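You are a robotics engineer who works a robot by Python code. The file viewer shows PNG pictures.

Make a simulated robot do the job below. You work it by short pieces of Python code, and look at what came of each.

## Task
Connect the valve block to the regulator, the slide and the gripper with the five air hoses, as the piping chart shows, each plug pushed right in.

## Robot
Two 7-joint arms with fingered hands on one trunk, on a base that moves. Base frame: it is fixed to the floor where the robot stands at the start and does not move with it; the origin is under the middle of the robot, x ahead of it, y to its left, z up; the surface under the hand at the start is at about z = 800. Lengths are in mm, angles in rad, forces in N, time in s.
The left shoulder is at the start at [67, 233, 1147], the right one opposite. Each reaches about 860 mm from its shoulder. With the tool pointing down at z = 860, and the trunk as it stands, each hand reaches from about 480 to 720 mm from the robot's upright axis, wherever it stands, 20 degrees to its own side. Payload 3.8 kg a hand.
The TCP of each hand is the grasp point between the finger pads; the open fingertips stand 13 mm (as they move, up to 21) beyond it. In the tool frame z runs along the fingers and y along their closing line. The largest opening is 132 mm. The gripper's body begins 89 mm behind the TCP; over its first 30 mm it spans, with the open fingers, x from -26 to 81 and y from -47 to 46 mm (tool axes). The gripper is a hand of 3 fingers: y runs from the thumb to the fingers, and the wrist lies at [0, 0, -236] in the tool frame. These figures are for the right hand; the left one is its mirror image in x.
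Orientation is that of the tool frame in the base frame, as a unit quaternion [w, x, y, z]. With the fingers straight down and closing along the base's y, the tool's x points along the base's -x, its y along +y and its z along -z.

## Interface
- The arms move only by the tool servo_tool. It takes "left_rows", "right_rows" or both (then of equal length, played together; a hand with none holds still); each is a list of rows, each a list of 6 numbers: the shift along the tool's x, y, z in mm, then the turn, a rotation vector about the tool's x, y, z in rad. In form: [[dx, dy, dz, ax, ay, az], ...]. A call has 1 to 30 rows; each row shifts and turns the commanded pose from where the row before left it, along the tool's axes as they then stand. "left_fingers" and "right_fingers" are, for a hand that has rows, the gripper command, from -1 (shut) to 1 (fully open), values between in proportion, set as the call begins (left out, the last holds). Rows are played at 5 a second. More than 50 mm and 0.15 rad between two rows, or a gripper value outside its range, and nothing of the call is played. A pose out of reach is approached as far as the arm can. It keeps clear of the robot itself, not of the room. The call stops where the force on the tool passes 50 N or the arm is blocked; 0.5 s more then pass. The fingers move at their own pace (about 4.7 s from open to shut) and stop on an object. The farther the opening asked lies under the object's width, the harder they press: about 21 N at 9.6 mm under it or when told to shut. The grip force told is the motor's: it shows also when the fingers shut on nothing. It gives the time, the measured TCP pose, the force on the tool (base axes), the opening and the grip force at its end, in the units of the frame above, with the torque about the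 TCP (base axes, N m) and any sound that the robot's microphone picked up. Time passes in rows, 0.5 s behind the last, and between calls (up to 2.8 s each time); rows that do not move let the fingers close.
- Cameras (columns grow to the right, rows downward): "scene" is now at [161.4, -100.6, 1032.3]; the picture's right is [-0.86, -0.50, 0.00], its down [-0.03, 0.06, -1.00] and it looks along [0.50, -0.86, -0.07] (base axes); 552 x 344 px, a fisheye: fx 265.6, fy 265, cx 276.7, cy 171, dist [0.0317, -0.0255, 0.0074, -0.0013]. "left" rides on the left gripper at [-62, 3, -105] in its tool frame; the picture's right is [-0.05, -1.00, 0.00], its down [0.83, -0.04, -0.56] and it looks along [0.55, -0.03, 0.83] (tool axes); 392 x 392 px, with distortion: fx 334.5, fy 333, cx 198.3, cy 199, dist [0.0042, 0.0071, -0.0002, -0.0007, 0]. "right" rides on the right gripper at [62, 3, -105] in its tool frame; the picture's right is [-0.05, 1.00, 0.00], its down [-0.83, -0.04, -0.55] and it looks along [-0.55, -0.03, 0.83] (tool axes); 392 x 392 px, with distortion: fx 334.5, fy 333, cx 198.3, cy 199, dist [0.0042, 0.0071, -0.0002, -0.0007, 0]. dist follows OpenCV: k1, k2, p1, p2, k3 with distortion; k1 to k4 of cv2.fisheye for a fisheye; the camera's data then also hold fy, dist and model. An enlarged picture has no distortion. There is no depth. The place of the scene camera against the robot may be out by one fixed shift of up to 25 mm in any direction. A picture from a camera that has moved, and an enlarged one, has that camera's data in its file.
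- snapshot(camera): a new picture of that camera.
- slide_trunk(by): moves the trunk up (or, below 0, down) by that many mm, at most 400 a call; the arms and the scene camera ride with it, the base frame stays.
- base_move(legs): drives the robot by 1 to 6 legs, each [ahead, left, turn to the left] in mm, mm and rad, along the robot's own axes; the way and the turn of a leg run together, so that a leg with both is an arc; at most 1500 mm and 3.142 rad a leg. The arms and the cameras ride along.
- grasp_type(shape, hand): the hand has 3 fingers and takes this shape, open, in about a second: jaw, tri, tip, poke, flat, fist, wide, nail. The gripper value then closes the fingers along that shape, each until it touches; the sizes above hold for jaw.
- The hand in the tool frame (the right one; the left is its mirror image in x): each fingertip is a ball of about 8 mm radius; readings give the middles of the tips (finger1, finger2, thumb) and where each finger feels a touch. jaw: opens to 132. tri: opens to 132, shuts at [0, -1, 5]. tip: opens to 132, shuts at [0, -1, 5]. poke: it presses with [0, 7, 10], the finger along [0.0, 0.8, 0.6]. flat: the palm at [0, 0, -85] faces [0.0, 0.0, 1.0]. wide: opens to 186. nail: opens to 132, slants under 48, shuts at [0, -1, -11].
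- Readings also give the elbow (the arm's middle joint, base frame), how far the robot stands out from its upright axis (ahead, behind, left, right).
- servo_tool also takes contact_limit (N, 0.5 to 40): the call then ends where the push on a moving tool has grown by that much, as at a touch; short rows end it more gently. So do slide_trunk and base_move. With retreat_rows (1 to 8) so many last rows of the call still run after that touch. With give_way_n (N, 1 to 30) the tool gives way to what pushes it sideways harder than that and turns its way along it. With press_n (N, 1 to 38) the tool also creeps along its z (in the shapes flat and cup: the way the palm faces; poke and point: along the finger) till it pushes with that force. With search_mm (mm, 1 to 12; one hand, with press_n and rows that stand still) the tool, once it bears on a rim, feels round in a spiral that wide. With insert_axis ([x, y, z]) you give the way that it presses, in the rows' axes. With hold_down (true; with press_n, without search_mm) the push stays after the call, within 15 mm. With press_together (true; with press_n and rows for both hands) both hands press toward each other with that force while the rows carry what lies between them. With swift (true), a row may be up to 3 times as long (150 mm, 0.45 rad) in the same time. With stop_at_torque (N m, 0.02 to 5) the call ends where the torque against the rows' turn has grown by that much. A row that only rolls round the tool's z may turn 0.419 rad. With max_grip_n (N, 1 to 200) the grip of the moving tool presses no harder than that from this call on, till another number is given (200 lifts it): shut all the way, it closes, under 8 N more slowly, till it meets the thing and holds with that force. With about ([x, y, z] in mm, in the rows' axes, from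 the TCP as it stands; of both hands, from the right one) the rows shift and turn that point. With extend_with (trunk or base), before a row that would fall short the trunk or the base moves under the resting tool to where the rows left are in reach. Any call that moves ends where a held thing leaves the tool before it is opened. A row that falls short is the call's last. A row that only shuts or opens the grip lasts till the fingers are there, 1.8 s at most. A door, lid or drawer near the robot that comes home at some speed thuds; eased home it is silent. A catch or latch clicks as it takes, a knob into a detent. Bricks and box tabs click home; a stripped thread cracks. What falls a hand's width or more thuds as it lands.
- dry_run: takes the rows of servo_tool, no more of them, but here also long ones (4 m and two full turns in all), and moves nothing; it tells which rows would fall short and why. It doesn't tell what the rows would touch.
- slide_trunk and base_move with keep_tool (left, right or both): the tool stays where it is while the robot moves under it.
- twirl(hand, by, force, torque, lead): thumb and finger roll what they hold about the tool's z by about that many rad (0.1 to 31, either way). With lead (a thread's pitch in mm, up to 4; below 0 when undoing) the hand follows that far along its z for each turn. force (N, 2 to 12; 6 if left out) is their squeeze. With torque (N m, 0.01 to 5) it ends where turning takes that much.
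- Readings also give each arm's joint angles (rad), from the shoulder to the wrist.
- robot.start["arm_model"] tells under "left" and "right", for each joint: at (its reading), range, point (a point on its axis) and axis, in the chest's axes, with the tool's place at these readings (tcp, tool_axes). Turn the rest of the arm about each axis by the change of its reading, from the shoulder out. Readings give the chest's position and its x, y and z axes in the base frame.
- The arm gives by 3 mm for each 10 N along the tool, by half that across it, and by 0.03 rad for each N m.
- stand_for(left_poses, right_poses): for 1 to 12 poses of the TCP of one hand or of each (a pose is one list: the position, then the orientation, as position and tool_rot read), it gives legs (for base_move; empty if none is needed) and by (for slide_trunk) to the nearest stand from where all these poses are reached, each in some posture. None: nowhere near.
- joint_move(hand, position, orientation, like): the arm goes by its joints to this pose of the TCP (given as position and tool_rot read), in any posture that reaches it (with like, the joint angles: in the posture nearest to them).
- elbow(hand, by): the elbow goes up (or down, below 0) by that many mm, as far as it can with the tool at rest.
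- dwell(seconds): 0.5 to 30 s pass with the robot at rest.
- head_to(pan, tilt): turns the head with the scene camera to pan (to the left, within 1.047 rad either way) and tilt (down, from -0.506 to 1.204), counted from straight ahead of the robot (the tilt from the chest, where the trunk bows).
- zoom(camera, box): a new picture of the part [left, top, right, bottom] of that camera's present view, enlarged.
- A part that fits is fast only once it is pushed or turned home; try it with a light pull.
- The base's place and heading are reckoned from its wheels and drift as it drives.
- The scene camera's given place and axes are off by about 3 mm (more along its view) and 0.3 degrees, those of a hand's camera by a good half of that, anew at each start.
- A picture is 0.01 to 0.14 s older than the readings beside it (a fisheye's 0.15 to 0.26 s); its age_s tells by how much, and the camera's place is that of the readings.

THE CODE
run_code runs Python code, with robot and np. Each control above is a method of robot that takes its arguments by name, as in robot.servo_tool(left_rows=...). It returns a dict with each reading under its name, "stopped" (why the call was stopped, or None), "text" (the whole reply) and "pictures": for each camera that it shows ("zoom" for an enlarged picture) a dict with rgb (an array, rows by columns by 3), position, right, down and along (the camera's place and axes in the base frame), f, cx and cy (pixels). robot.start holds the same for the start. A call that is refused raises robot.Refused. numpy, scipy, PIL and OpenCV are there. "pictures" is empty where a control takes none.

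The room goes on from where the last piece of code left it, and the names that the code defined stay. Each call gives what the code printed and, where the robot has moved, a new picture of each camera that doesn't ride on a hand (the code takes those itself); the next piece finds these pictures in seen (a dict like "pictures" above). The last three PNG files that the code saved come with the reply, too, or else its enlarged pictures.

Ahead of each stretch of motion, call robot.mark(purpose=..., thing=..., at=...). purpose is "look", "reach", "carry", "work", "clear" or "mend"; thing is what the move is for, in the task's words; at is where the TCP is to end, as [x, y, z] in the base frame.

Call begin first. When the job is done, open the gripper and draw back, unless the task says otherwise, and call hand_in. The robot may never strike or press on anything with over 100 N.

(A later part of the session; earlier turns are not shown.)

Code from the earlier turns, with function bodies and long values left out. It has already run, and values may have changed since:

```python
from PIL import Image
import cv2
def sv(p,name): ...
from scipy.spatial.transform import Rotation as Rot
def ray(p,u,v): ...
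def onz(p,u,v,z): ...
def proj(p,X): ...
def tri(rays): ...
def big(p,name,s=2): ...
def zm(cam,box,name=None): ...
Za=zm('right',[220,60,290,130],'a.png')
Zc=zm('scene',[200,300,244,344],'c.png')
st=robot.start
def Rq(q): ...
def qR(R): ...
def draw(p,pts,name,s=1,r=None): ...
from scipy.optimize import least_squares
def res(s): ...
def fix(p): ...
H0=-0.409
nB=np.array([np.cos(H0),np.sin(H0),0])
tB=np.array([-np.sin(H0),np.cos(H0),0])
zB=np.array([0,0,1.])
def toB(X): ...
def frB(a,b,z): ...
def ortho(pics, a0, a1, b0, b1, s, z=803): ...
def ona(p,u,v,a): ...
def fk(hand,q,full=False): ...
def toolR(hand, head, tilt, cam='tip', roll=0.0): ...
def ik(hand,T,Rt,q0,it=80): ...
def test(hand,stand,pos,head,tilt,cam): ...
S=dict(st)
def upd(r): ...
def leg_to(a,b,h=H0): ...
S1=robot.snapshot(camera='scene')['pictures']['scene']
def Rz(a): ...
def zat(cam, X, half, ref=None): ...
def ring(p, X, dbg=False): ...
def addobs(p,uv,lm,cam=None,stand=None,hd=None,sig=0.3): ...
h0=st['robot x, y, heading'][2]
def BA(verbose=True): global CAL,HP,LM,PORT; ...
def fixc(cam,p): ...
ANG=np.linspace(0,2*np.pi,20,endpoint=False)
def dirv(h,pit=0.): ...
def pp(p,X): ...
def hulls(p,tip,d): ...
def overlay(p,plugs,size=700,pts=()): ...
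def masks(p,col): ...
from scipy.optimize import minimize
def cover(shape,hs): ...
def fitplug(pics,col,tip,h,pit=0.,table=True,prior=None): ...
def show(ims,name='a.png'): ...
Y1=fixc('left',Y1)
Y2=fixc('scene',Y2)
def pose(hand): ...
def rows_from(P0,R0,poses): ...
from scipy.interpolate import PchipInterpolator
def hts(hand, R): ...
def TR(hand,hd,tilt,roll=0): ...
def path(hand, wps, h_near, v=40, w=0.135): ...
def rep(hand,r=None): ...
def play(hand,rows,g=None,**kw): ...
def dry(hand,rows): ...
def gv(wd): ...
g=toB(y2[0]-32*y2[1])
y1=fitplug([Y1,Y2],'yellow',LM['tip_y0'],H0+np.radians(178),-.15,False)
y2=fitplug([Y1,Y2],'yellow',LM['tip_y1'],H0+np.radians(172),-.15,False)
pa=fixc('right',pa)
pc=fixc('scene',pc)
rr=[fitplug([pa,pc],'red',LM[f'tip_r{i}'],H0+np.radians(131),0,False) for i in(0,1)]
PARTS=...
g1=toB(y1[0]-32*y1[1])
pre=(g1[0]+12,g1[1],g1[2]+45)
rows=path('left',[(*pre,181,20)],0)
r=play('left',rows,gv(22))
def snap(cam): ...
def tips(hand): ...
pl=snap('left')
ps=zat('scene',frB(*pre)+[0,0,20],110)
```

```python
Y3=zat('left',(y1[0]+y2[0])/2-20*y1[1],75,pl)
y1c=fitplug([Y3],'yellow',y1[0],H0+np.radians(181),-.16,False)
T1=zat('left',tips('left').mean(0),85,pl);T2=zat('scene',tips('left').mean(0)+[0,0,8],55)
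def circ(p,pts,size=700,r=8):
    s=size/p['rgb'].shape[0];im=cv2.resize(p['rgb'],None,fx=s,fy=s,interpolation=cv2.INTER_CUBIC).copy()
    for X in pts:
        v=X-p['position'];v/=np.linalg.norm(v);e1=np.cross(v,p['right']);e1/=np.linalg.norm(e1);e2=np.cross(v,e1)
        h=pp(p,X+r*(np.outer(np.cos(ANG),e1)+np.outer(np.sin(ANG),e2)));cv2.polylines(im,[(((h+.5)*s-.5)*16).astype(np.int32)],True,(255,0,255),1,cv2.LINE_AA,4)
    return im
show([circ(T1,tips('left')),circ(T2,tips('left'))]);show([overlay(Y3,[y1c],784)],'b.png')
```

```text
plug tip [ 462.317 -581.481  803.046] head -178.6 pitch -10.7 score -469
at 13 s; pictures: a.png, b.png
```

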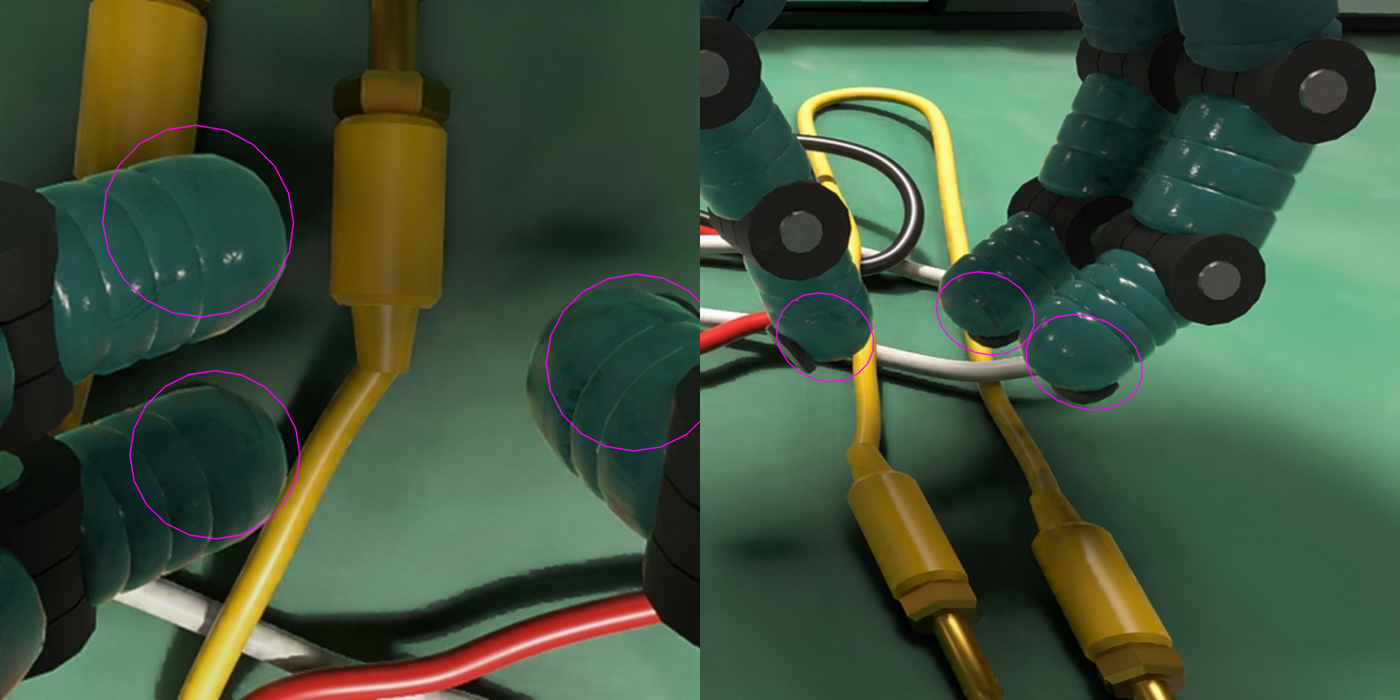

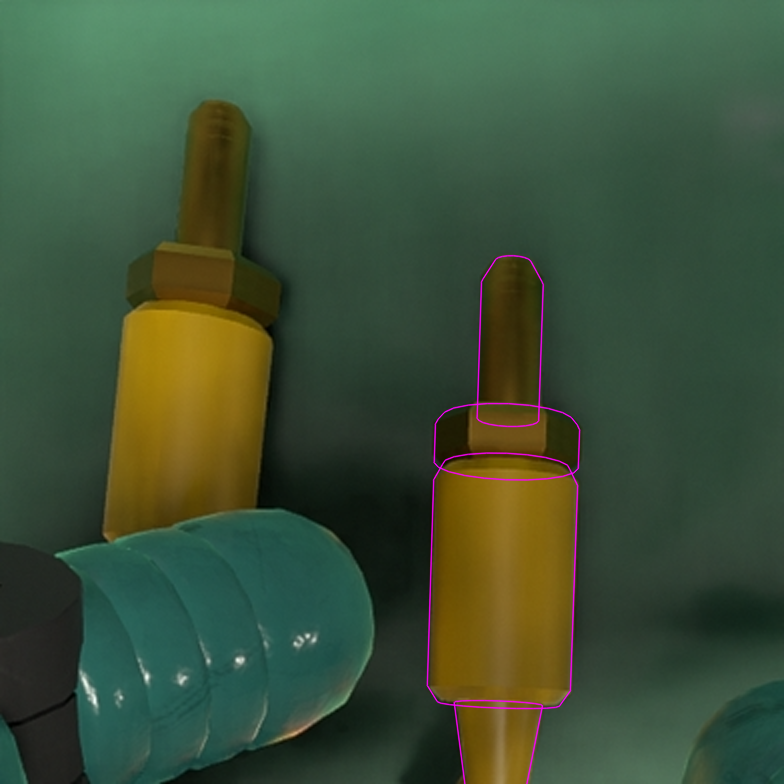

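```python
addobs(Y3,(513/2-.25,262/2-.25),'tip_y0');addobs(Y3,(219/2-.25,107/2-.25),'tip_y1')
tp=tips('left')
for uv,X in zip([(188,230),(200,460),(618,368)],tp): addobs(T1,np.array(uv)*392/700,X,sig=.8)
for uv,X in zip([(385,356),(288,308),(125,332)],tp): addobs(T2,np.array(uv)*552/700,X,sig=1.)
BA()
Y1,Y2,Y3=[fixc(p['cam'],p) for p in(Y1,Y2,Y3)]
y1=fitplug([Y1,Y2,Y3],'yellow',LM['tip_y0'],H0+np.radians(181),-.16,False);y2=fitplug([Y1,Y2,Y3],'yellow',LM['tip_y1'],H0+np.radians(176),-.16,False)
g1=toB(y1[0]-35*y1[1]);print(g1)
dry('left',path('left',[(g1[0],g1[1],g1[2]+25,181,-3),(g1[0],g1[1],g1[2]+5,181,-3),(520,-540,880,110,5),(670,-394,852,0,6),(718,-394,852,0,6)],180))
```

```text
{'sh': array([0.991, 5.775, 7.551]), 'scene': array([-3.165,  0.419,  0.143,  4.11 , -0.811,  2.836]), 'left': array([ 1.378,  0.75 ,  0.354, -1.431, -0.598,  0.703]), 'right': array([-0.268,  0.602, -0.167, -1.324, -0.31 ,  2.037])} {1: array([0., 0., 0.]), 0: array([-2.577,  1.261, -0.825])} a,z,h [735.077 845.624  -0.411] b [ -55.922 -186.572 -241.89  -287.192 -347.423 -392.715 -603.704 -744.277 -879.905 -935.133]
res mm [0.8 1.1 0.8 0.7 0.1 0.2 0.1 0.1 0.1 0.3 0.1 0.1 0.1 0.3 0.  0.1 0.1 0.1 0.4 0.4 0.6 0.1 0.  0.  0.  0.1 0.  0.  0.1 0.1 0.  0.1 0.1 0.1 0.1 0.1 0.4
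 0.1 0.3 0.1 0.  0.5 0.1 0.1 1.  1.2 0.8]
{'tip_r0': array([ 452.554, -122.466,  807.126]), 'tip_r1': array([ 488.541, -127.677,  807.182]), 'tip_y0': array([ 462.147, -580.037,  806.042]), 'tip_y1': array([ 450.637, -607.319,  805.764])}
plug tip [ 461.79  -580.08   805.042] head -178.8 pitch -9.2 score -453
plug tip [ 450.291 -607.083  805.149] head 176.4 pitch -9.9 score -425
[ 496.327 -579.344  810.665]
30 every row is in reach
left fingertips at the last pose, as now bent (base frame): [[522.0, -635.0, 847.0], [500.0, -626.0, 845.0], [495.0, -666.0, 847.0]]
at 13 s; pictures: scene
```

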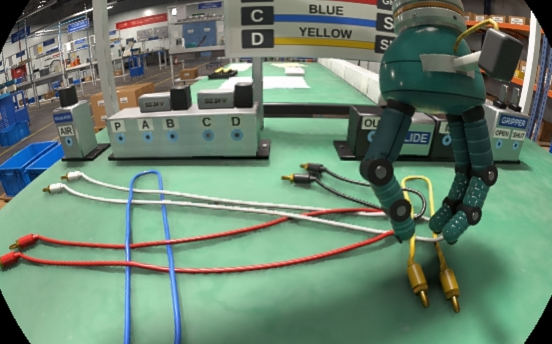

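```python
robot.mark(purpose='reach',thing='yellow hose plug',at=list(frB(g1[0],g1[1],815)))
r=play('left',path('left',[(g1[0],g1[1]-.2,833,181,-5)],180),gv(17.5))
r=play('left',path('left',[(g1[0],g1[1]-.2,815,181,-5)],180,v=6),contact_limit=6)
def look(hand,plugs=(),X=None,hs=45,hh=95,name='a.png'):
    X=tips(hand).mean(0) if X is None else X
    a=zat(hand,X,hh);b=zat('scene',X,hs);show([overlay(a,plugs,pts=tips(hand)),overlay(b,plugs,pts=tips(hand))],name);return [a,b]
ps=look('left',[y1],y1[0]-27*y1[1])
```

```text
left t 14.6 pos [ 497.4 -578.7  832. ] h,t [-179.    -5.3] F [ 0.3 -0.4  0.8] w 18.1 gf 0.2 q [2.724, 0.01, -2.281, 1.74, -0.644, 0.483, 3.007] tips [[-11.4, 15.9, 4.4], [12.2, 16.9, 5.5], [0.0, -17.1, 4.0]]
    left joints allow a turn about the tool's z of: [6.283, -0.873]
left t 15.8 pos [ 495.6 -581.   814.6] h,t [-179.1   -4.6] F [-0.8  0.6  0.9] w 18.1 gf 0.0 q [2.69, -0.021, -2.295, 1.717, -0.648, 0.464, 3.009] tips [[-11.4, 15.9, 4.4], [12.2, 16.9, 5.5], [0.0, -17.1, 4.0]]
    left_touch: [[-14.8, 21.1, 9.9], -, -]
    left joints allow a turn about the tool's z of: [6.283, -1.047]
at 16 s; pictures: scene, a.png
```

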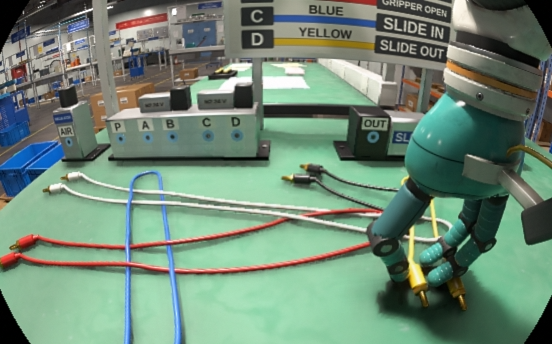

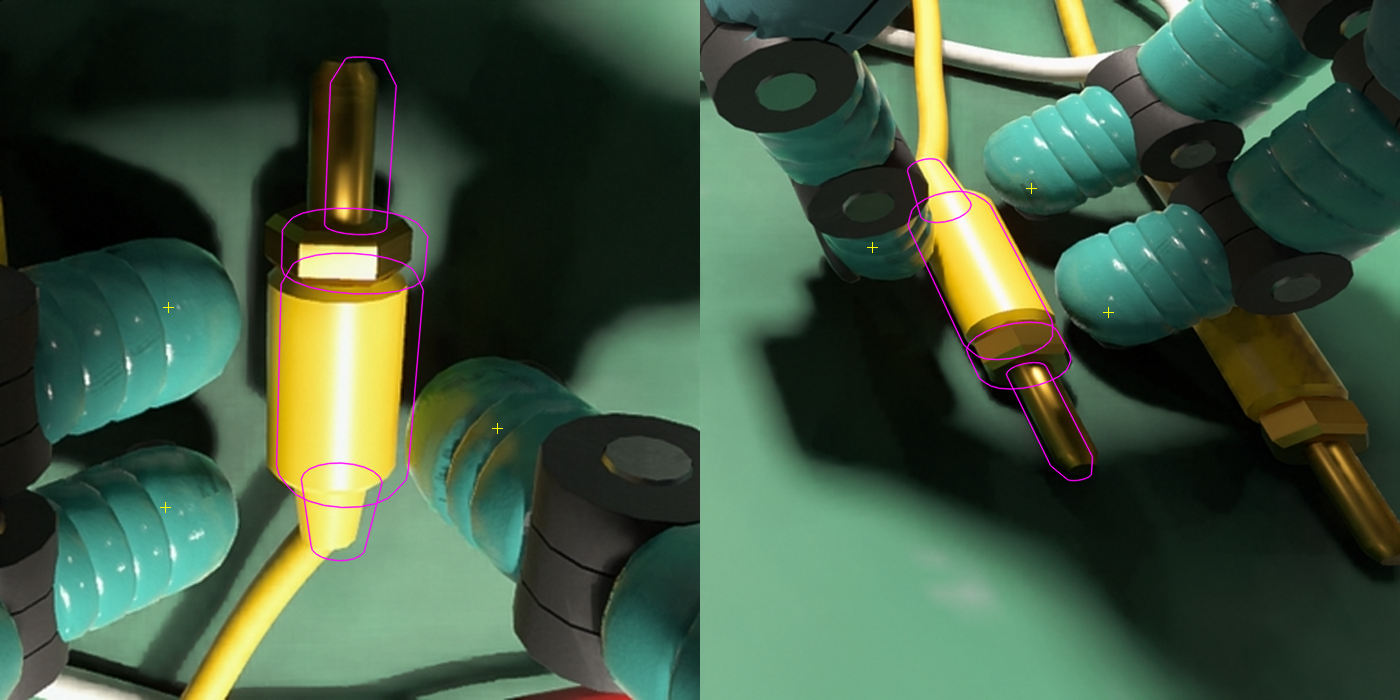

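```python
Z6=[0.,0,0,0,0,0]
r=play('left',[Z6],-1)
ps=look('left',[y1],y1[0]-27*y1[1])
```

```text
left t 18.5 pos [ 496.1 -581.1  814.9] h,t [-179.1   -4.7] F [ 1.1 -0.4  1.1] w 7.2 gf 14.4 q [2.69, -0.021, -2.295, 1.717, -0.648, 0.464, 3.009] tips [[-11.7, 11.7, 5.2], [12.1, 6.2, 5.3], [0.4, -13.5, 2.7]]
    left_mean force: [0.1, -0.24, 0.53]
    left_touch: [[-12.0, 6.2, 4.5], [5.3, 6.1, 6.5], [-0.7, -6.7, 5.4]]
    right_mean force: [0.1, -0.04, 0.01]
    left joints allow a turn about the tool's z of: [6.283, -1.047]
at 19 s; pictures: scene, a.png
```

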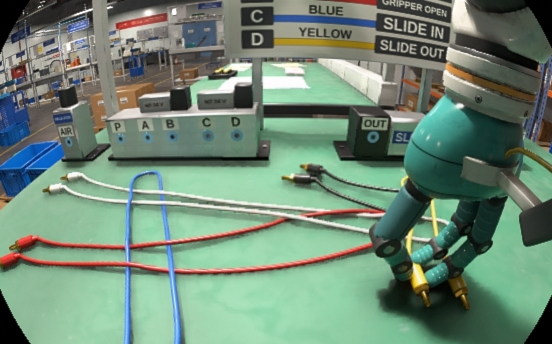

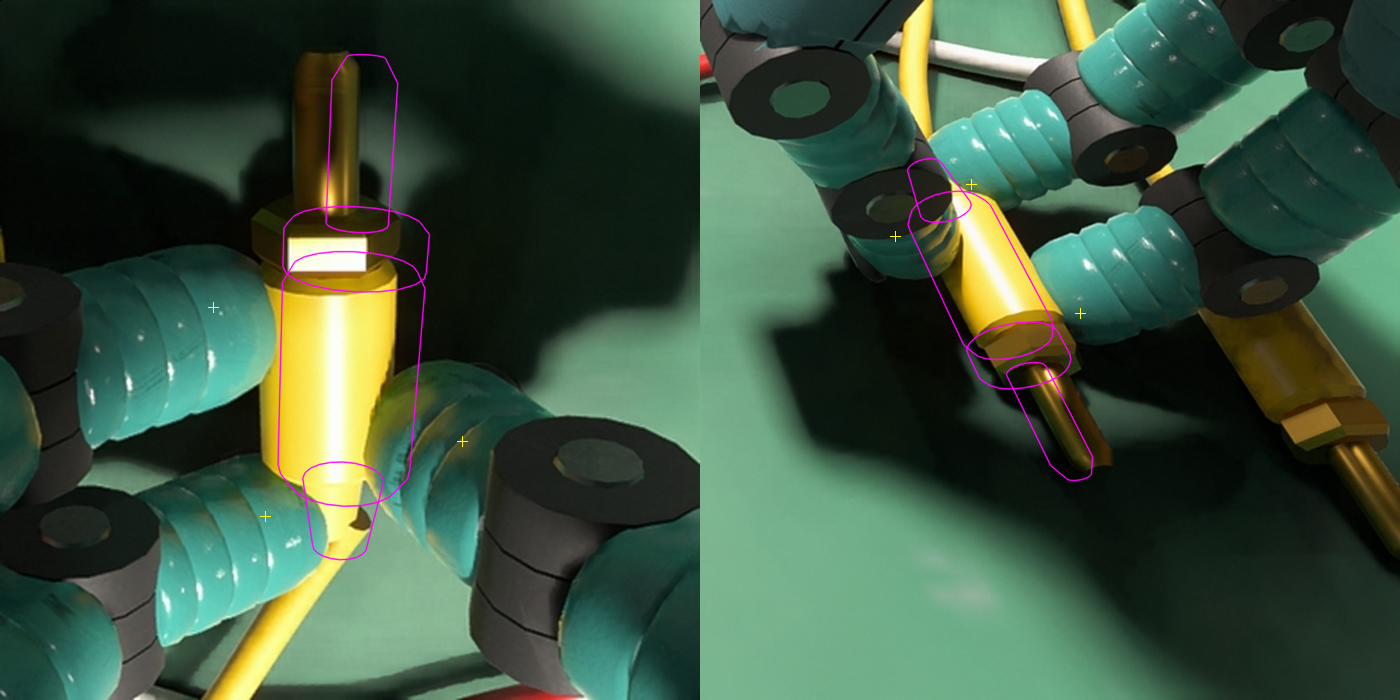

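```python
def inhand(hand,pl_):
    P,R=pose(hand);t=R.T@(pl_[0]-P);d=R.T@pl_[1];print('in hand: tip',t.round(1),'dir',d.round(3));return t,d
def world(hand,ih):
    P,R=pose(hand);return P+R@ih[0],R@ih[1]
def hp(d): return np.arctan2(d[1],d[0]),np.arcsin(d[2])
cur=fitplug(ps,'yellow',y1[0],*hp(y1[1]),False);ih=inhand('left',cur)
robot.mark(purpose='carry',thing='yellow hose plug to valve port D',at=list(PORT['D']-47*nB+5*zB))
r=play('left',path('left',[(497,-580,840,181,-3),(520,-545,860,140,3)],180))
cur=world('left',ih);ps=look('left',[cur],cur[0]-27*cur[1]);cur=fitplug(ps,'yellow',cur[0],*hp(cur[1]),False);ih=inhand('left',cur)
```

```text
plug tip [ 461.28  -583.423  804.696] head -175.8 pitch -9.7 score -269
in hand: tip [-35.6   1.7   7.3] dir [-0.995  0.057  0.087]
left t 20.6 pos [ 519.2 -544.   859.9] h,t [140.2   3.1] F [ 0.3 -1.1 -0.9] w 6.3 gf 20.8 q [2.524, 0.276, -2.133, 1.696, -0.824, 0.791, 2.248] tips [[-11.7, 11.7, 5.2], [12.1, 6.2, 5.3], [0.7, -11.7, 3.7]]
    left_touch: [[-12.4, 6.5, 6.5], [5.0, 7.5, 5.6], [0.6, -6.3, 5.0]]
    left joints allow a turn about the tool's z of: [5.411, -1.571]
plug tip [ 491.264 -524.126  851.461] head 144.8 pitch -9.5 score -257
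in hand: tip [-33.7   2.6  10.3] dir [-0.973  0.079  0.217]
at 21 s; pictures: scene, a.png
```

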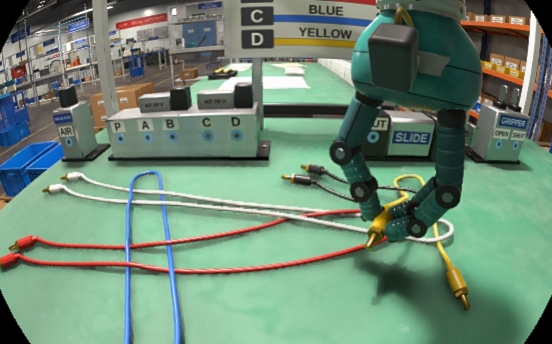

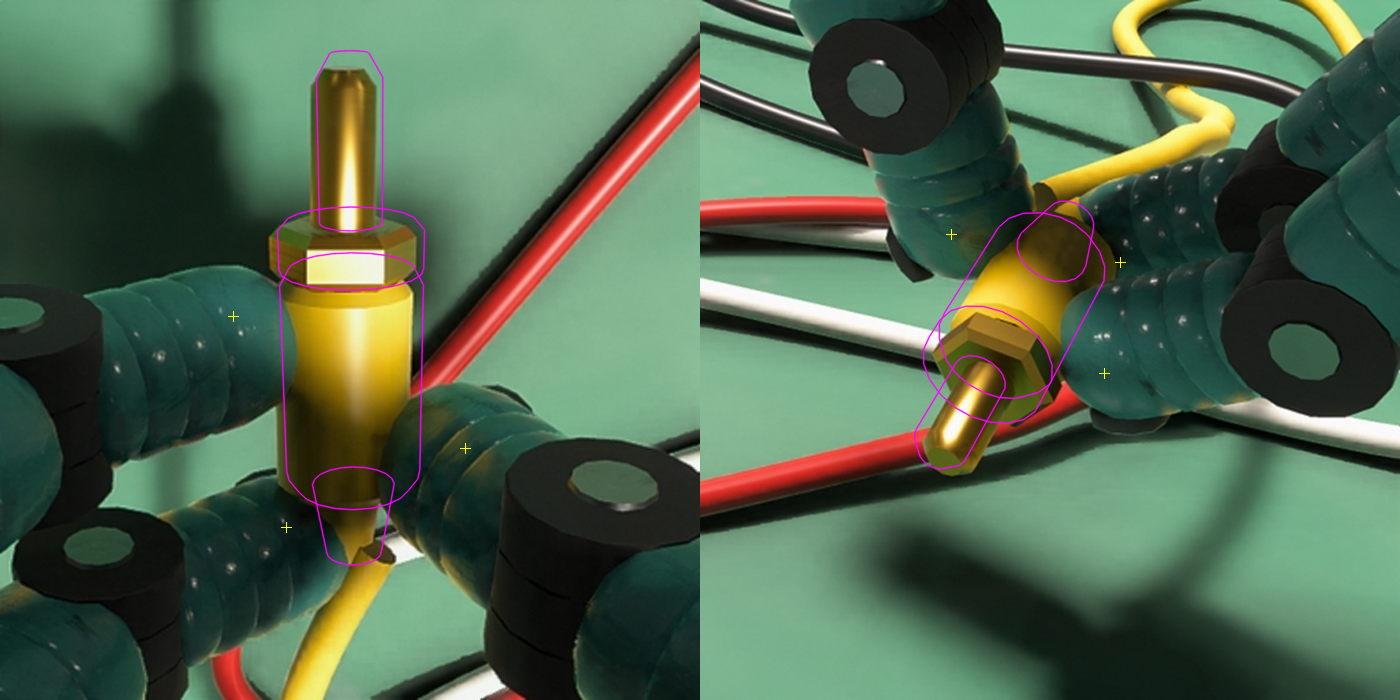

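```python
def axis(): return dirv(HP)
def goal(hand,ih,port,gap,h0=0,off=(0,0)):
    n=axis();f=lambda x:TR(hand,x[0],x[1])@ih[1]-n
    x=least_squares(f,[h0,5.]).x;P=PORT[port]-gap*n+off[0]*tB+off[1]*zB-TR(hand,*x)@ih[0]
    return np.r_[toB(P),x]
G=goal('left',ih,'D',14);print(G)
rows=path('left',[(570,-460,862,80,8),G],140);dry('left',rows)
r=play('left',rows)
def check(hand,col,port=None,hs=28,hh=115):
    global ih,cur,ps
    cur=world(hand,ih);X=cur[0]-12*cur[1];ps=[zat(hand,X,hh),zat('scene',X,hs)]
    cur=fitplug(ps,col,cur[0],*hp(cur[1]),False);ih=inhand(hand,cur)
    show([overlay(p,[cur],pts=[PORT[port]] if port else ()) for p in ps])
    if port: print('tip - port',toB(cur[0]-PORT[port]))
check('left','yellow','D')
```

```text
[ 685.068 -393.99   848.321   -4.634   12.569]
20 every row is in reach
left fingertips at the last pose, as now bent (base frame): [[489.0, -630.0, 847.0], [466.0, -625.0, 842.0], [467.0, -646.0, 846.0]]
left t 25.1 pos [ 686.3 -394.6  849.3] h,t [-4.7 12.8] F [-0.8  0.8 -0.7] w 6.0 gf 14.6 q [2.204, 0.745, -2.047, 1.677, -1.457, 0.853, -0.339] tips [[-11.8, 12.4, 4.6], [12.1, 6.2, 5.3], [0.0, -12.7, 3.8]]
    left_touch: [[-12.6, 6.3, 5.4], [5.1, 6.7, 7.1], [1.9, -7.3, 5.1]]
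    left joints allow a turn about the tool's z of: [2.618, -3.665]
plug tip [ 724.261 -395.953  846.412] head -0.1 pitch 1.1 score -200
in hand: tip [-36.3   1.7  11.2] dir [-0.976  0.08   0.203]
tip - port [-9.985 -1.685  0.788]
at 25 s; pictures: scene, a.png
```

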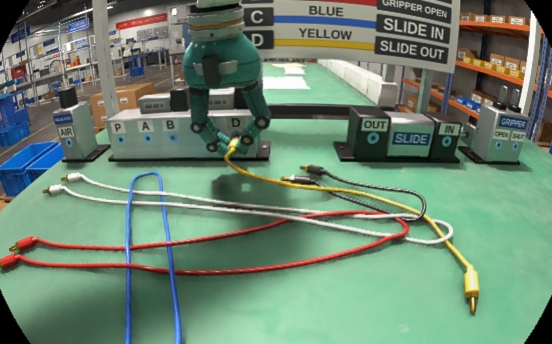

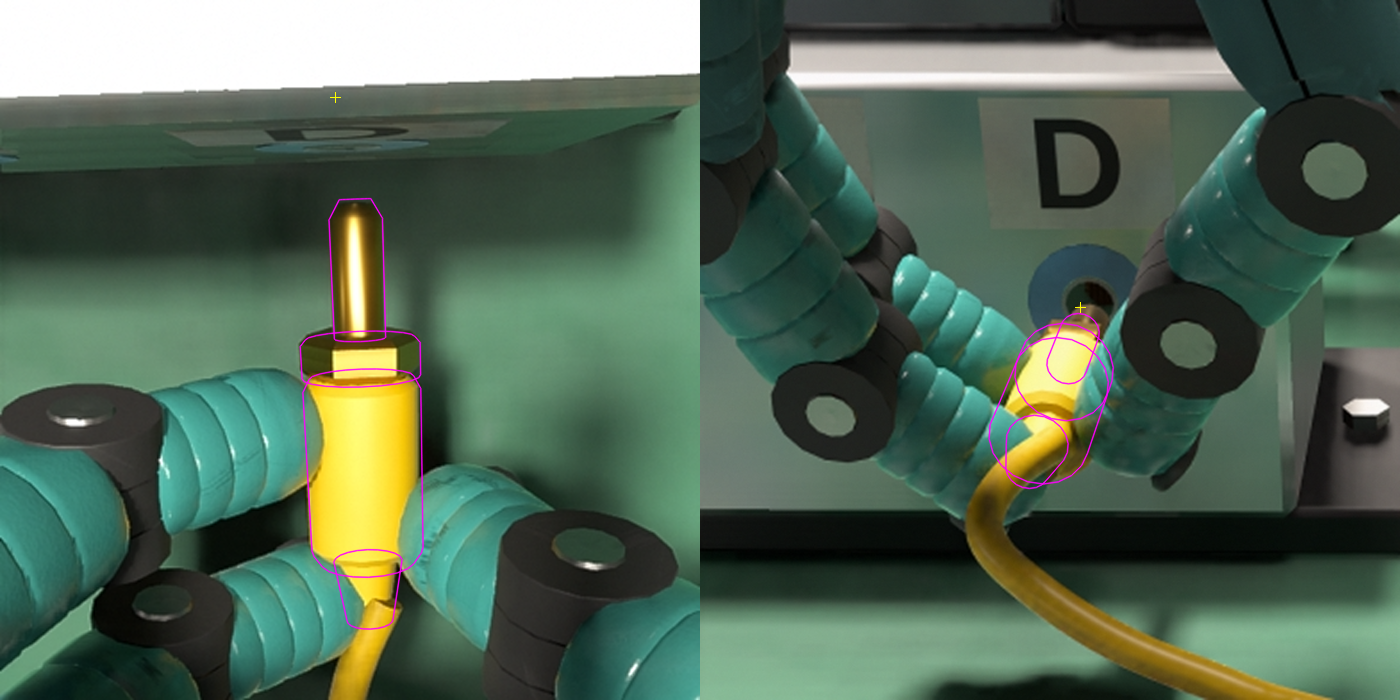

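```python
print(S['robot x, y, heading'],S['chest position'],S['chest axes'],ps[1]['raw'],{k:S1[k] for k in('position','right','down','along')})
addobs(ps[0],np.array([342,147])*392/700,'D',sig=.3);addobs(ps[1],np.array([388,298])*552/700,'D',sig=.7)
BA()
Q1=zat('left',PORT['D']-6*nB,45);Q2=zat('scene',PORT['D']-18*nB,16)
show([overlay(Q1,[],pts=[PORT['D']]),overlay(Q2,[],pts=[PORT['D']])])
```

```text
[-57.9, -487.9, -0.395] [-35.5, -496.8, 1130.0] [[0.8675, -0.3651, -0.3378], [0.3879, 0.9217, 0.0001], [0.3113, -0.1311, 0.9412]] {'position': array([ 142. , -572.9,  982.1]), 'right': array([-0.388, -0.922,  0.   ]), 'down': array([-0.441,  0.185, -0.878]), 'along': array([ 0.81 , -0.34 , -0.478])} {'position': array([ 142. , -572.9,  981.9]), 'right': array([-0.388, -0.922,  0.   ]), 'down': array([-0.441,  0.185, -0.878]), 'along': array([ 0.81 , -0.34 , -0.478])}
{'sh': array([0.926, 5.739, 7.349]), 'scene': array([-3.356,  0.598, -0.716,  4.153, -0.637,  2.542]), 'left': array([ 1.386,  0.424, -1.155, -3.403, -0.902,  0.705]), 'right': array([ 1.138, -0.571,  0.669,  0.285,  2.363,  1.826])} {1: array([0., 0., 0.]), 0: array([-1.664,  5.491, -1.975])} a,z,h [730.636 846.88   -0.41 ] b [ -60.274 -189.565 -244.405 -289.31  -349.015 -393.993 -603.183 -742.846 -877.534 -932.351]
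res mm [0.7 0.9 0.8 1.2 0.1 0.2 0.1 0.2 0.2 0.4 0.2 0.2 0.3 0.3 0.2 0.3 0.2 0.2 0.2 0.3 0.6 0.  0.  0.1 0.  0.1 0.  0.2 0.  0.1 0.1 0.1 0.1 0.  0.1 0.1 0.3
 0.1 0.3 0.  0.  0.3 0.3 0.2 1.1 1.4 0.8 0.1 1.7]
{'tip_r0': array([ 450.645, -125.605,  808.021]), 'tip_r1': array([ 486.423, -130.73 ,  808.099]), 'tip_y0': array([ 461.596, -580.173,  805.683]), 'tip_y1': array([ 449.997, -607.672,  805.358])}
at 27 s; pictures: a.png
```

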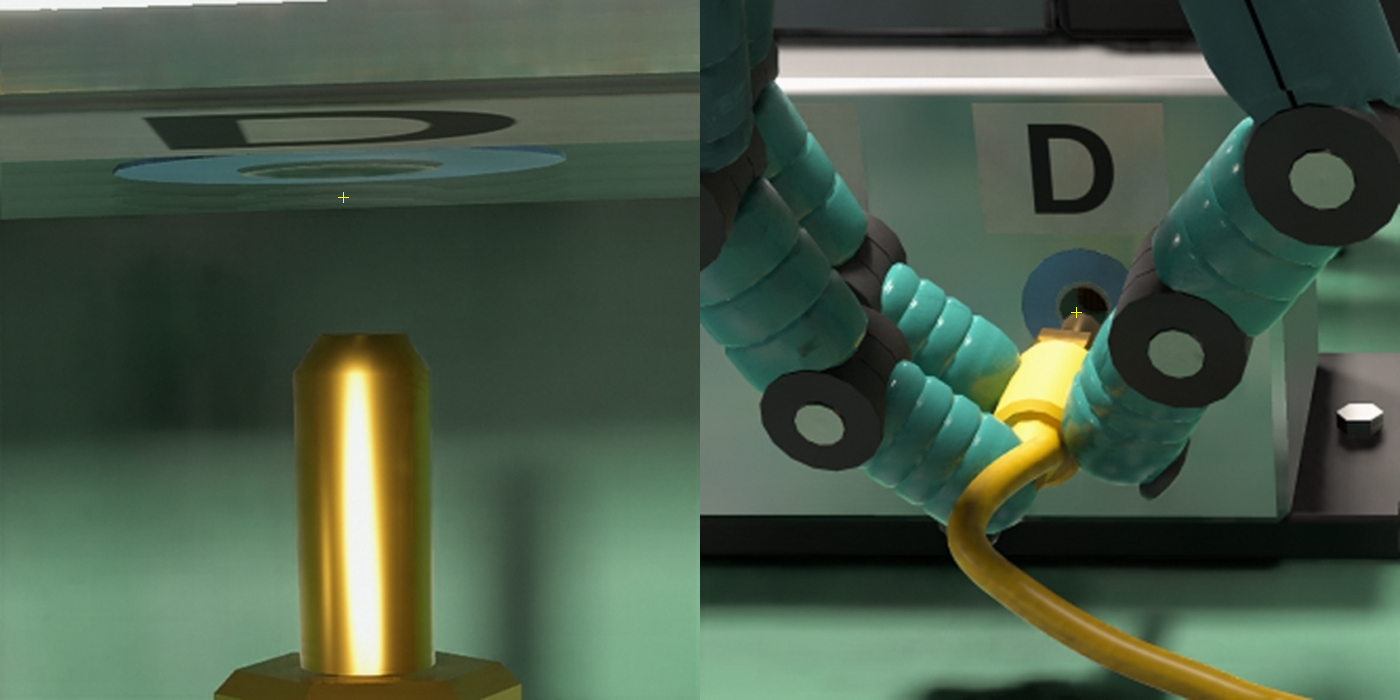

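```python
def lin(hand,steps):
    P,R=pose(hand);return [[float(v) for v in np.r_[R.T@s,0,0,0]] for s in steps]
k1=392/700;k2=552/700
Xp=tri([ray(Q1,341*k1,167*k1),ray(Q2,383*k2,304*k2)]);Xt=tri([ray(Q1,360*k1,334*k1),ray(Q2,379*k2,327*k2)]);print(Xp,Xt,toB(Xp[0]-Xt[0]))
n=axis()
robot.mark(purpose='work',thing='yellow hose plug into valve port D',at=list(pose('left')[0]+22*n))
r=play('left',lin('left',[3*n+.6*tB+1.0*zB]+[2*n]*10),contact_limit=10)
def view(hand,port,hh=115,hs=28,name='a.png'):
    X=PORT[port]-15*axis();p=[zat(hand,X,hh),zat('scene',X,hs)];show([overlay(q,[]) for q in p],name);return p
ps=view('left','D')
```

```text
(array([ 513.787, -653.558,  847.687]), [0.51, 0.51]) (array([ 507.715, -651.355,  846.489]), [0.35, 0.35]) [6.447 0.393 1.199]
STOPPED stopped in row 11 (left hand): the force on the tool changed by as much as was asked; the commanded pose now lies on the row's line, as far along as the tool got
left t 29.7 pos [ 703.6 -394.1  851.5] h,t [-4.4 12.6] F [-0.5 -0.  -0.2] w 6.9 gf 20.9 q [2.182, 0.735, -2.026, 1.604, -1.422, 0.874, -0.405] tips [[-11.8, 12.4, 4.6], [12.1, 4.3, 5.2], [0.2, -10.7, 3.3]]
    left_touch: [[-11.3, 7.8, 5.6], [4.9, 3.5, 6.1], [0.1, -5.8, 3.9]]
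    left joints allow a turn about the tool's z of: [2.618, -3.665]
    stopped in row 11 (left hand): the force on the tool changed by as much as was asked; the commanded pose now lies on the row's line, as far along as the tool got
at 30 s; pictures: scene, a.png
```

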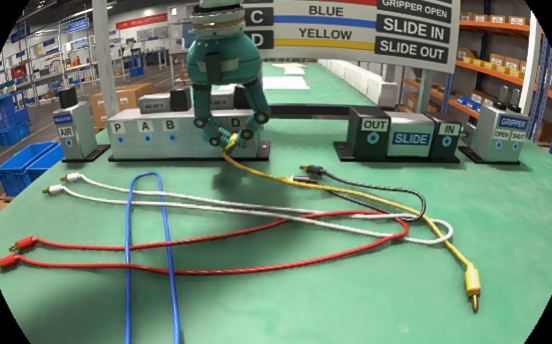

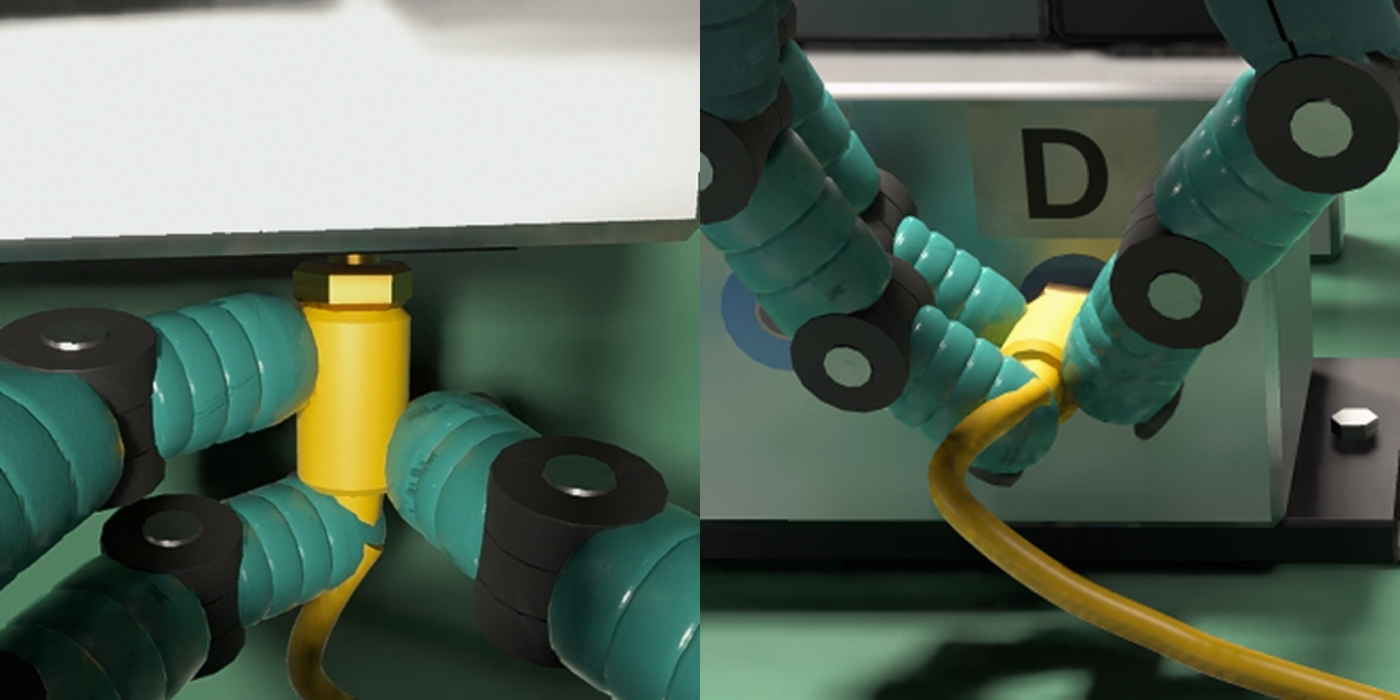

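```python
Q1=zat('left',PORT['D']-4*nB,33)
r=play('left',lin('left',[1*n]*6),contact_limit=25)
Q2=zat('left',PORT['D']-4*nB,33);show([overlay(Q1,[]),overlay(Q2,[])],'b.png')
ps=view('left','D')
```

```text
left t 34.1 pos [ 703.6 -393.2  850.6] h,t [-4.4 12.2] F [-13.    0.1   2. ] w 6.9 gf 20.7 q [2.175, 0.73, -2.021, 1.587, -1.408, 0.885, -0.426] tips [[-11.8, 12.4, 4.6], [12.1, 4.3, 5.2], [0.2, -10.7, 3.3]]
    left_touch: [[-10.3, 8.0, 5.9], [6.0, 3.7, 5.5], [-0.2, -6.7, 4.0]]
    left joints allow a turn about the tool's z of: [2.443, -3.665]
at 34 s; pictures: scene, b.png, a.png
```

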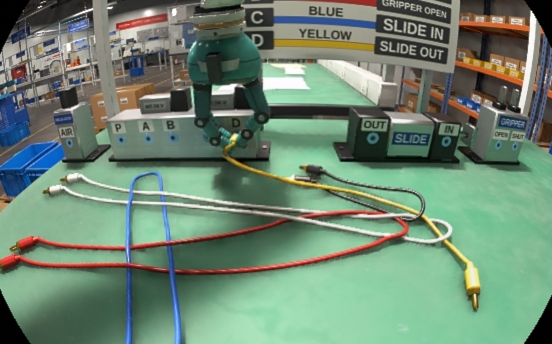

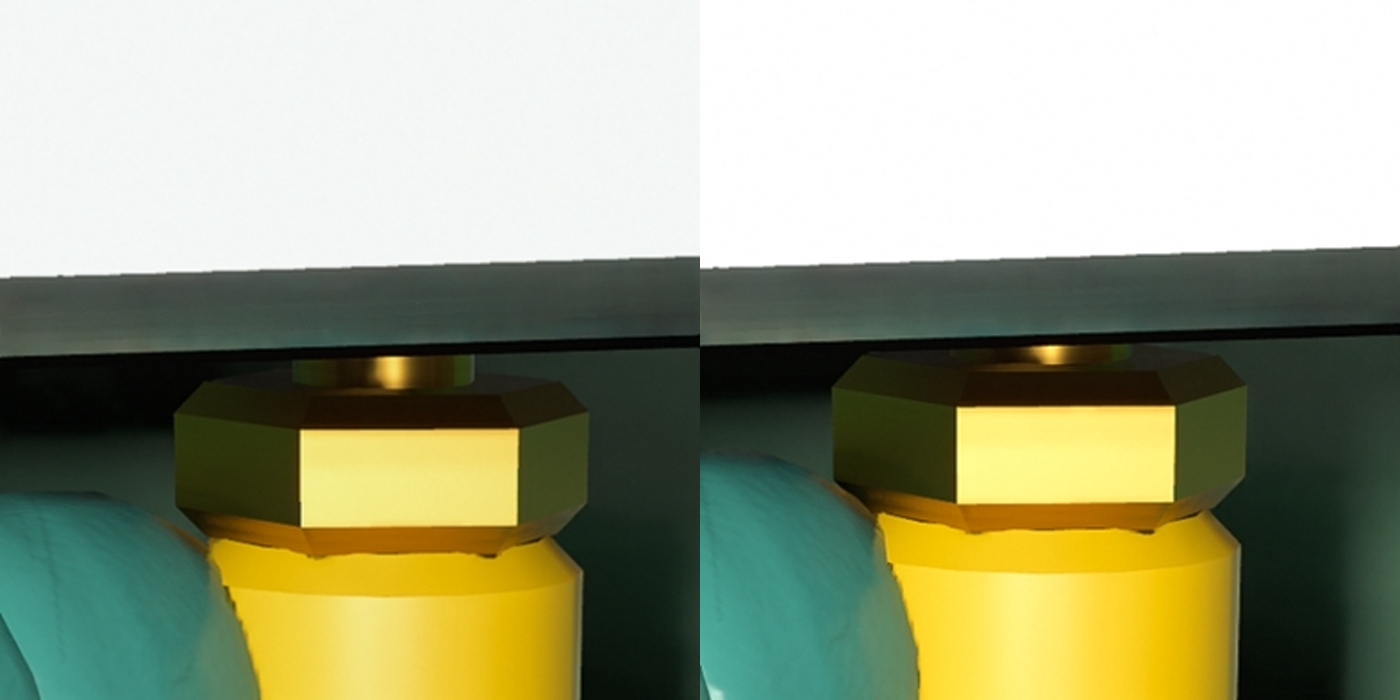

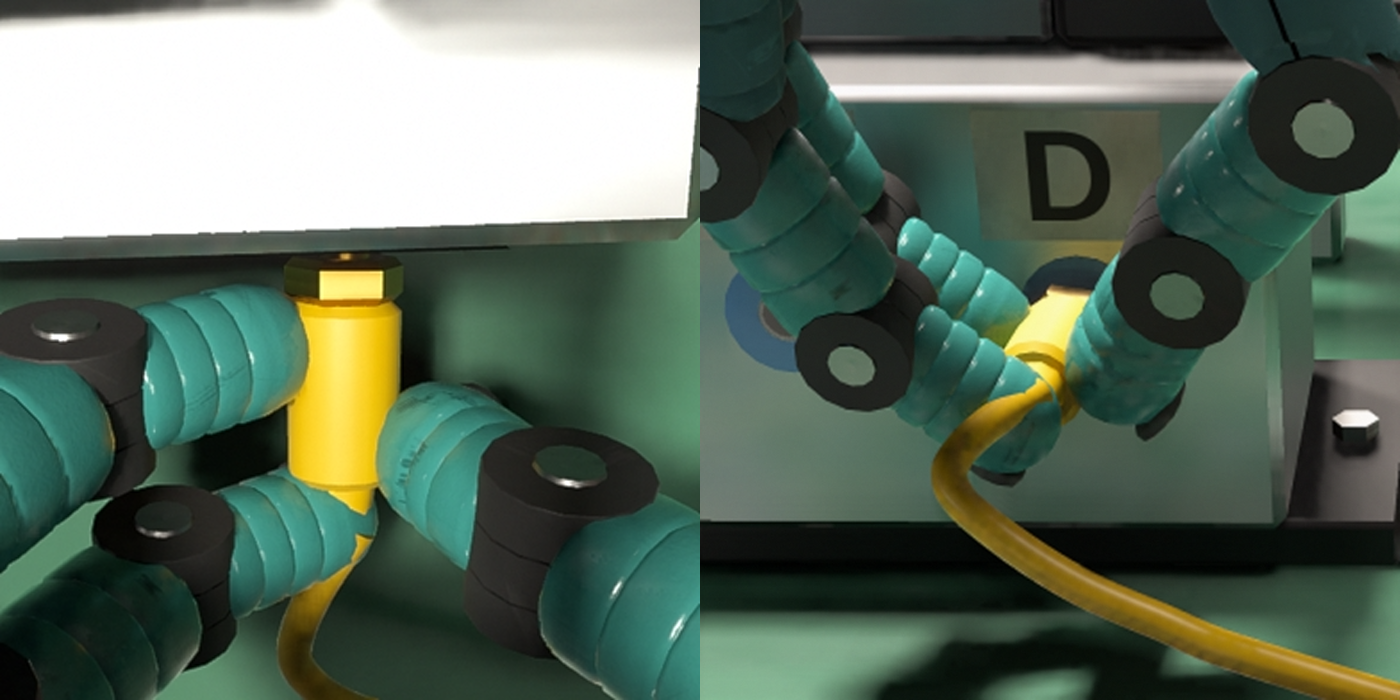

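```python
r=play('left',lin('left',[1*n]*3),contact_limit=12)
print(r['text'])
Q1=Q2;Q2=zat('left',PORT['D']-4*nB,33);show([overlay(Q1,[]),overlay(Q2,[])],'b.png')
```

```text
left t 35.1 pos [ 707.7 -393.9  852.1] h,t [-4.4 12.2] F [-11.2   0.3   2.2] w 6.9 gf 20.7 q [2.169, 0.726, -2.016, 1.569, -1.401, 0.89, -0.44] tips [[-11.8, 12.4, 4.6], [12.1, 4.3, 5.2], [0.2, -10.7, 3.3]]
    left_touch: [[-11.0, 8.1, 6.5], [5.9, 4.4, 6.3], [0.7, -6.1, 4.1]]
    left joints allow a turn about the tool's z of: [2.443, -3.665]
    heard: snap
clock: 35.1
left_position: [492.7, -642.9, 852.1]
left_tool_rot: [0.103, 0.239, 0.965, -0.027]
left_wrist_force: [-10.2, 4.7, 2.2]
left_moment: [-0.02, -0.03, 0.04]
left_gripper_width: 6.9
left_gripper_force: 20.7
left_shape: tip
left_fingertips: [[-11.8, 12.4, 4.6], [12.1, 4.3, 5.2], [0.2, -10.7, 3.3]]
left_touch: [[-11.0, 8.1, 6.5], [5.9, 4.4, 6.3], [0.7, -6.1, 4.1]]
left_joint angles: [2.169, 0.726, -2.016, 1.569, -1.401, 0.89, -0.44]
left_elbow: [398.0, -368.4, 1232.4]
right_position: [76.8, -970.2, 1145.4]
right_tool_rot: [0.001, 0.198, 0.98, 0.0]
right_wrist_force: [-0.7, 0.4, -0.2]
right_moment: [0.0, 0.02, 0.0]
right_gripper_width: 131.6
right_gripper_force: 0.1
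right_shape: jaw
right_fingertips: [[12.1, 74.5, 5.6], [-12.2, 74.3, 4.7], [0.3, -75.2, 4.1]]
right_joint angles: [0.983, 2.292, -0.246, 1.986, -0.81, 1.702, 2.011]
right_elbow: [-217.2, -961.8, 1320.9]
left joints allow a turn about the tool's z of: [2.443, -3.665]
trunk travel left (down, up): [-427.0, 55.0]
robot x, y, heading: [-57.9, -487.9, -0.395]
stands out: [626.0, 280.0, 364.0, 575.0]
chest position: [-37.8, -497.7, 1129.4]
chest axes: [[0.8679, -0.3652, -0.3368], [0.3879, 0.9217, 0.0], [0.3105, -0.1306, 0.9416]]
head pan, tilt: [0.0, 0.499]
heard: snap
at 35 s; pictures: scene, b.png
```

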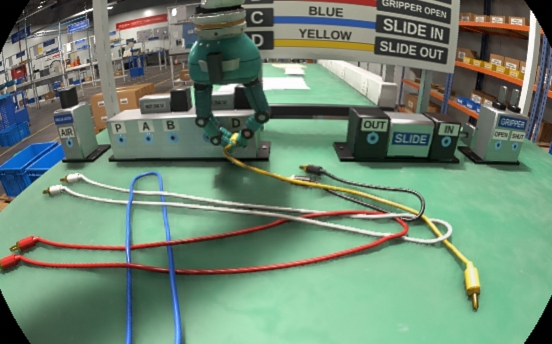

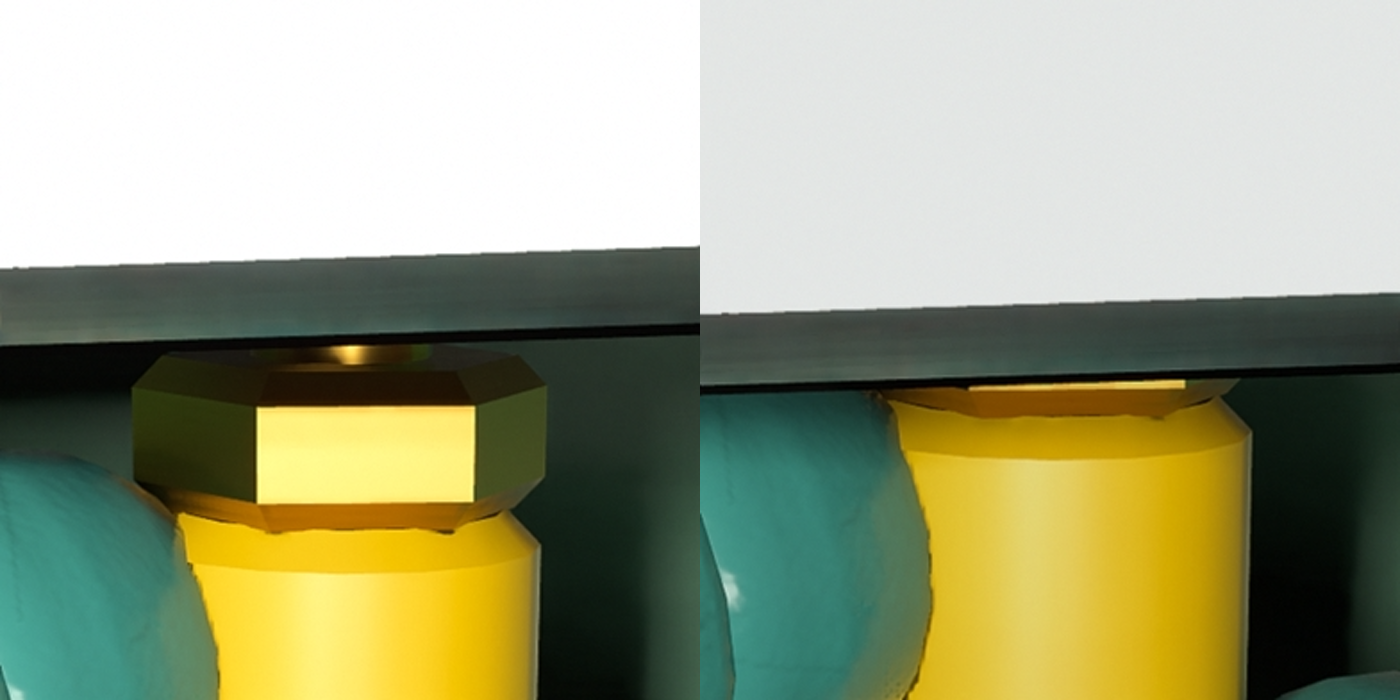

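```python
r=play('left',lin('left',[-2.5*n,-2.5*n,-1.5*n,-1*n]))
Q1=Q2;Q2=zat('left',PORT['D']-4*nB,33);Q3=zat('scene',PORT['D']-10*nB,23);show([overlay(Q1,[],size=520),overlay(Q2,[],size=520),overlay(Q3,[],size=520)],'b.png')
```

```text
left t 36.7 pos [ 707.2 -393.9  852.1] h,t [-4.6 12.8] F [ 3.7 -0.2  2.1] w 6.6 gf 20.7 q [2.176, 0.731, -2.021, 1.59, -1.422, 0.88, -0.415] tips [[-11.8, 12.4, 4.6], [12.1, 4.3, 5.2], [0.2, -10.7, 3.3]]
    left_touch: [[-10.9, 7.8, 5.6], [5.3, 4.4, 5.9], [1.2, -5.9, 4.3]]
    left joints allow a turn about the tool's z of: [2.443, -3.665]
at 37 s; pictures: scene, b.png
```

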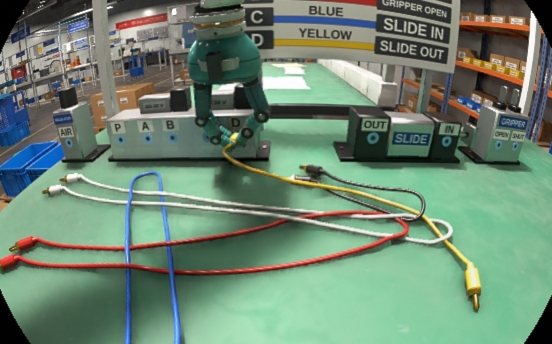

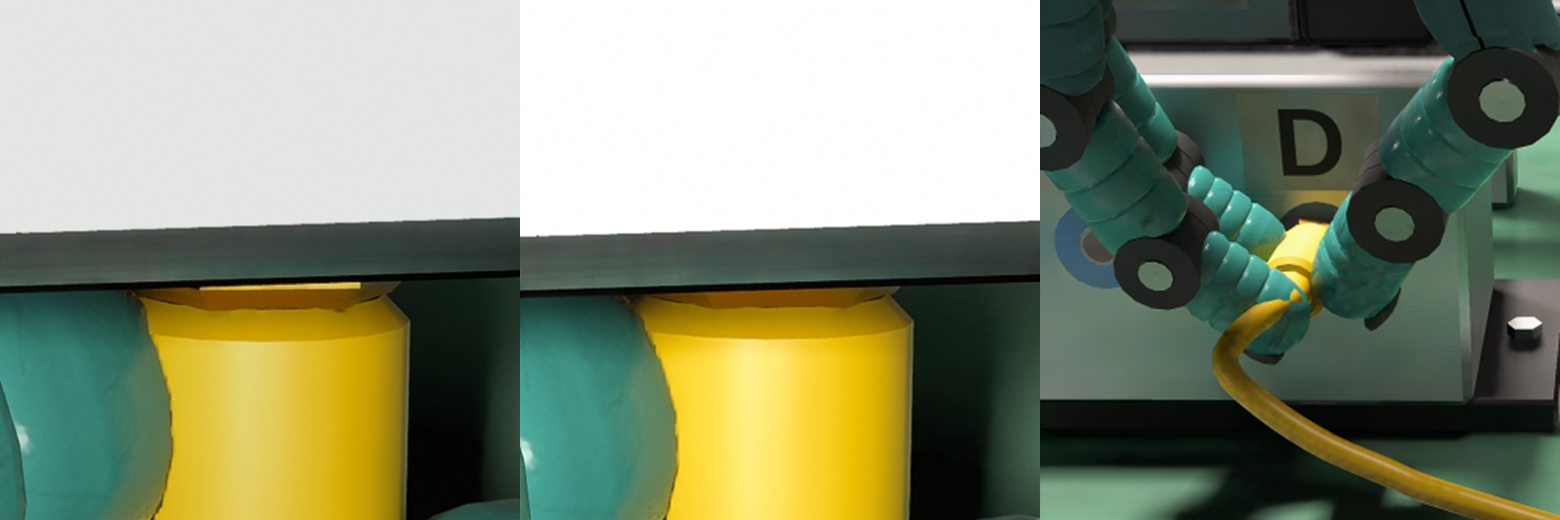

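```python
Zk=zm('scene',[365,170,465,270]);Zl=zm('scene',[270,135,370,235]);show([overlay(Zl,[]),overlay(Zk,[])])
def topmap(name='c.png',a0=300,a1=760,b0=-1000,b1=20,z=804):
    s0=snap('scene');tl=[]
    for y in (140,242):
        for x in range(0,460,90): tl.append(fixc('scene',zm('scene',[x,y,x+102,y+102])))
    Image.fromarray(ortho([s0]+tl,a0,a1,b0,b1,1.5,z)).save(name)
topmap()
```

```text
at 38 s; pictures: a.png, c.png
```

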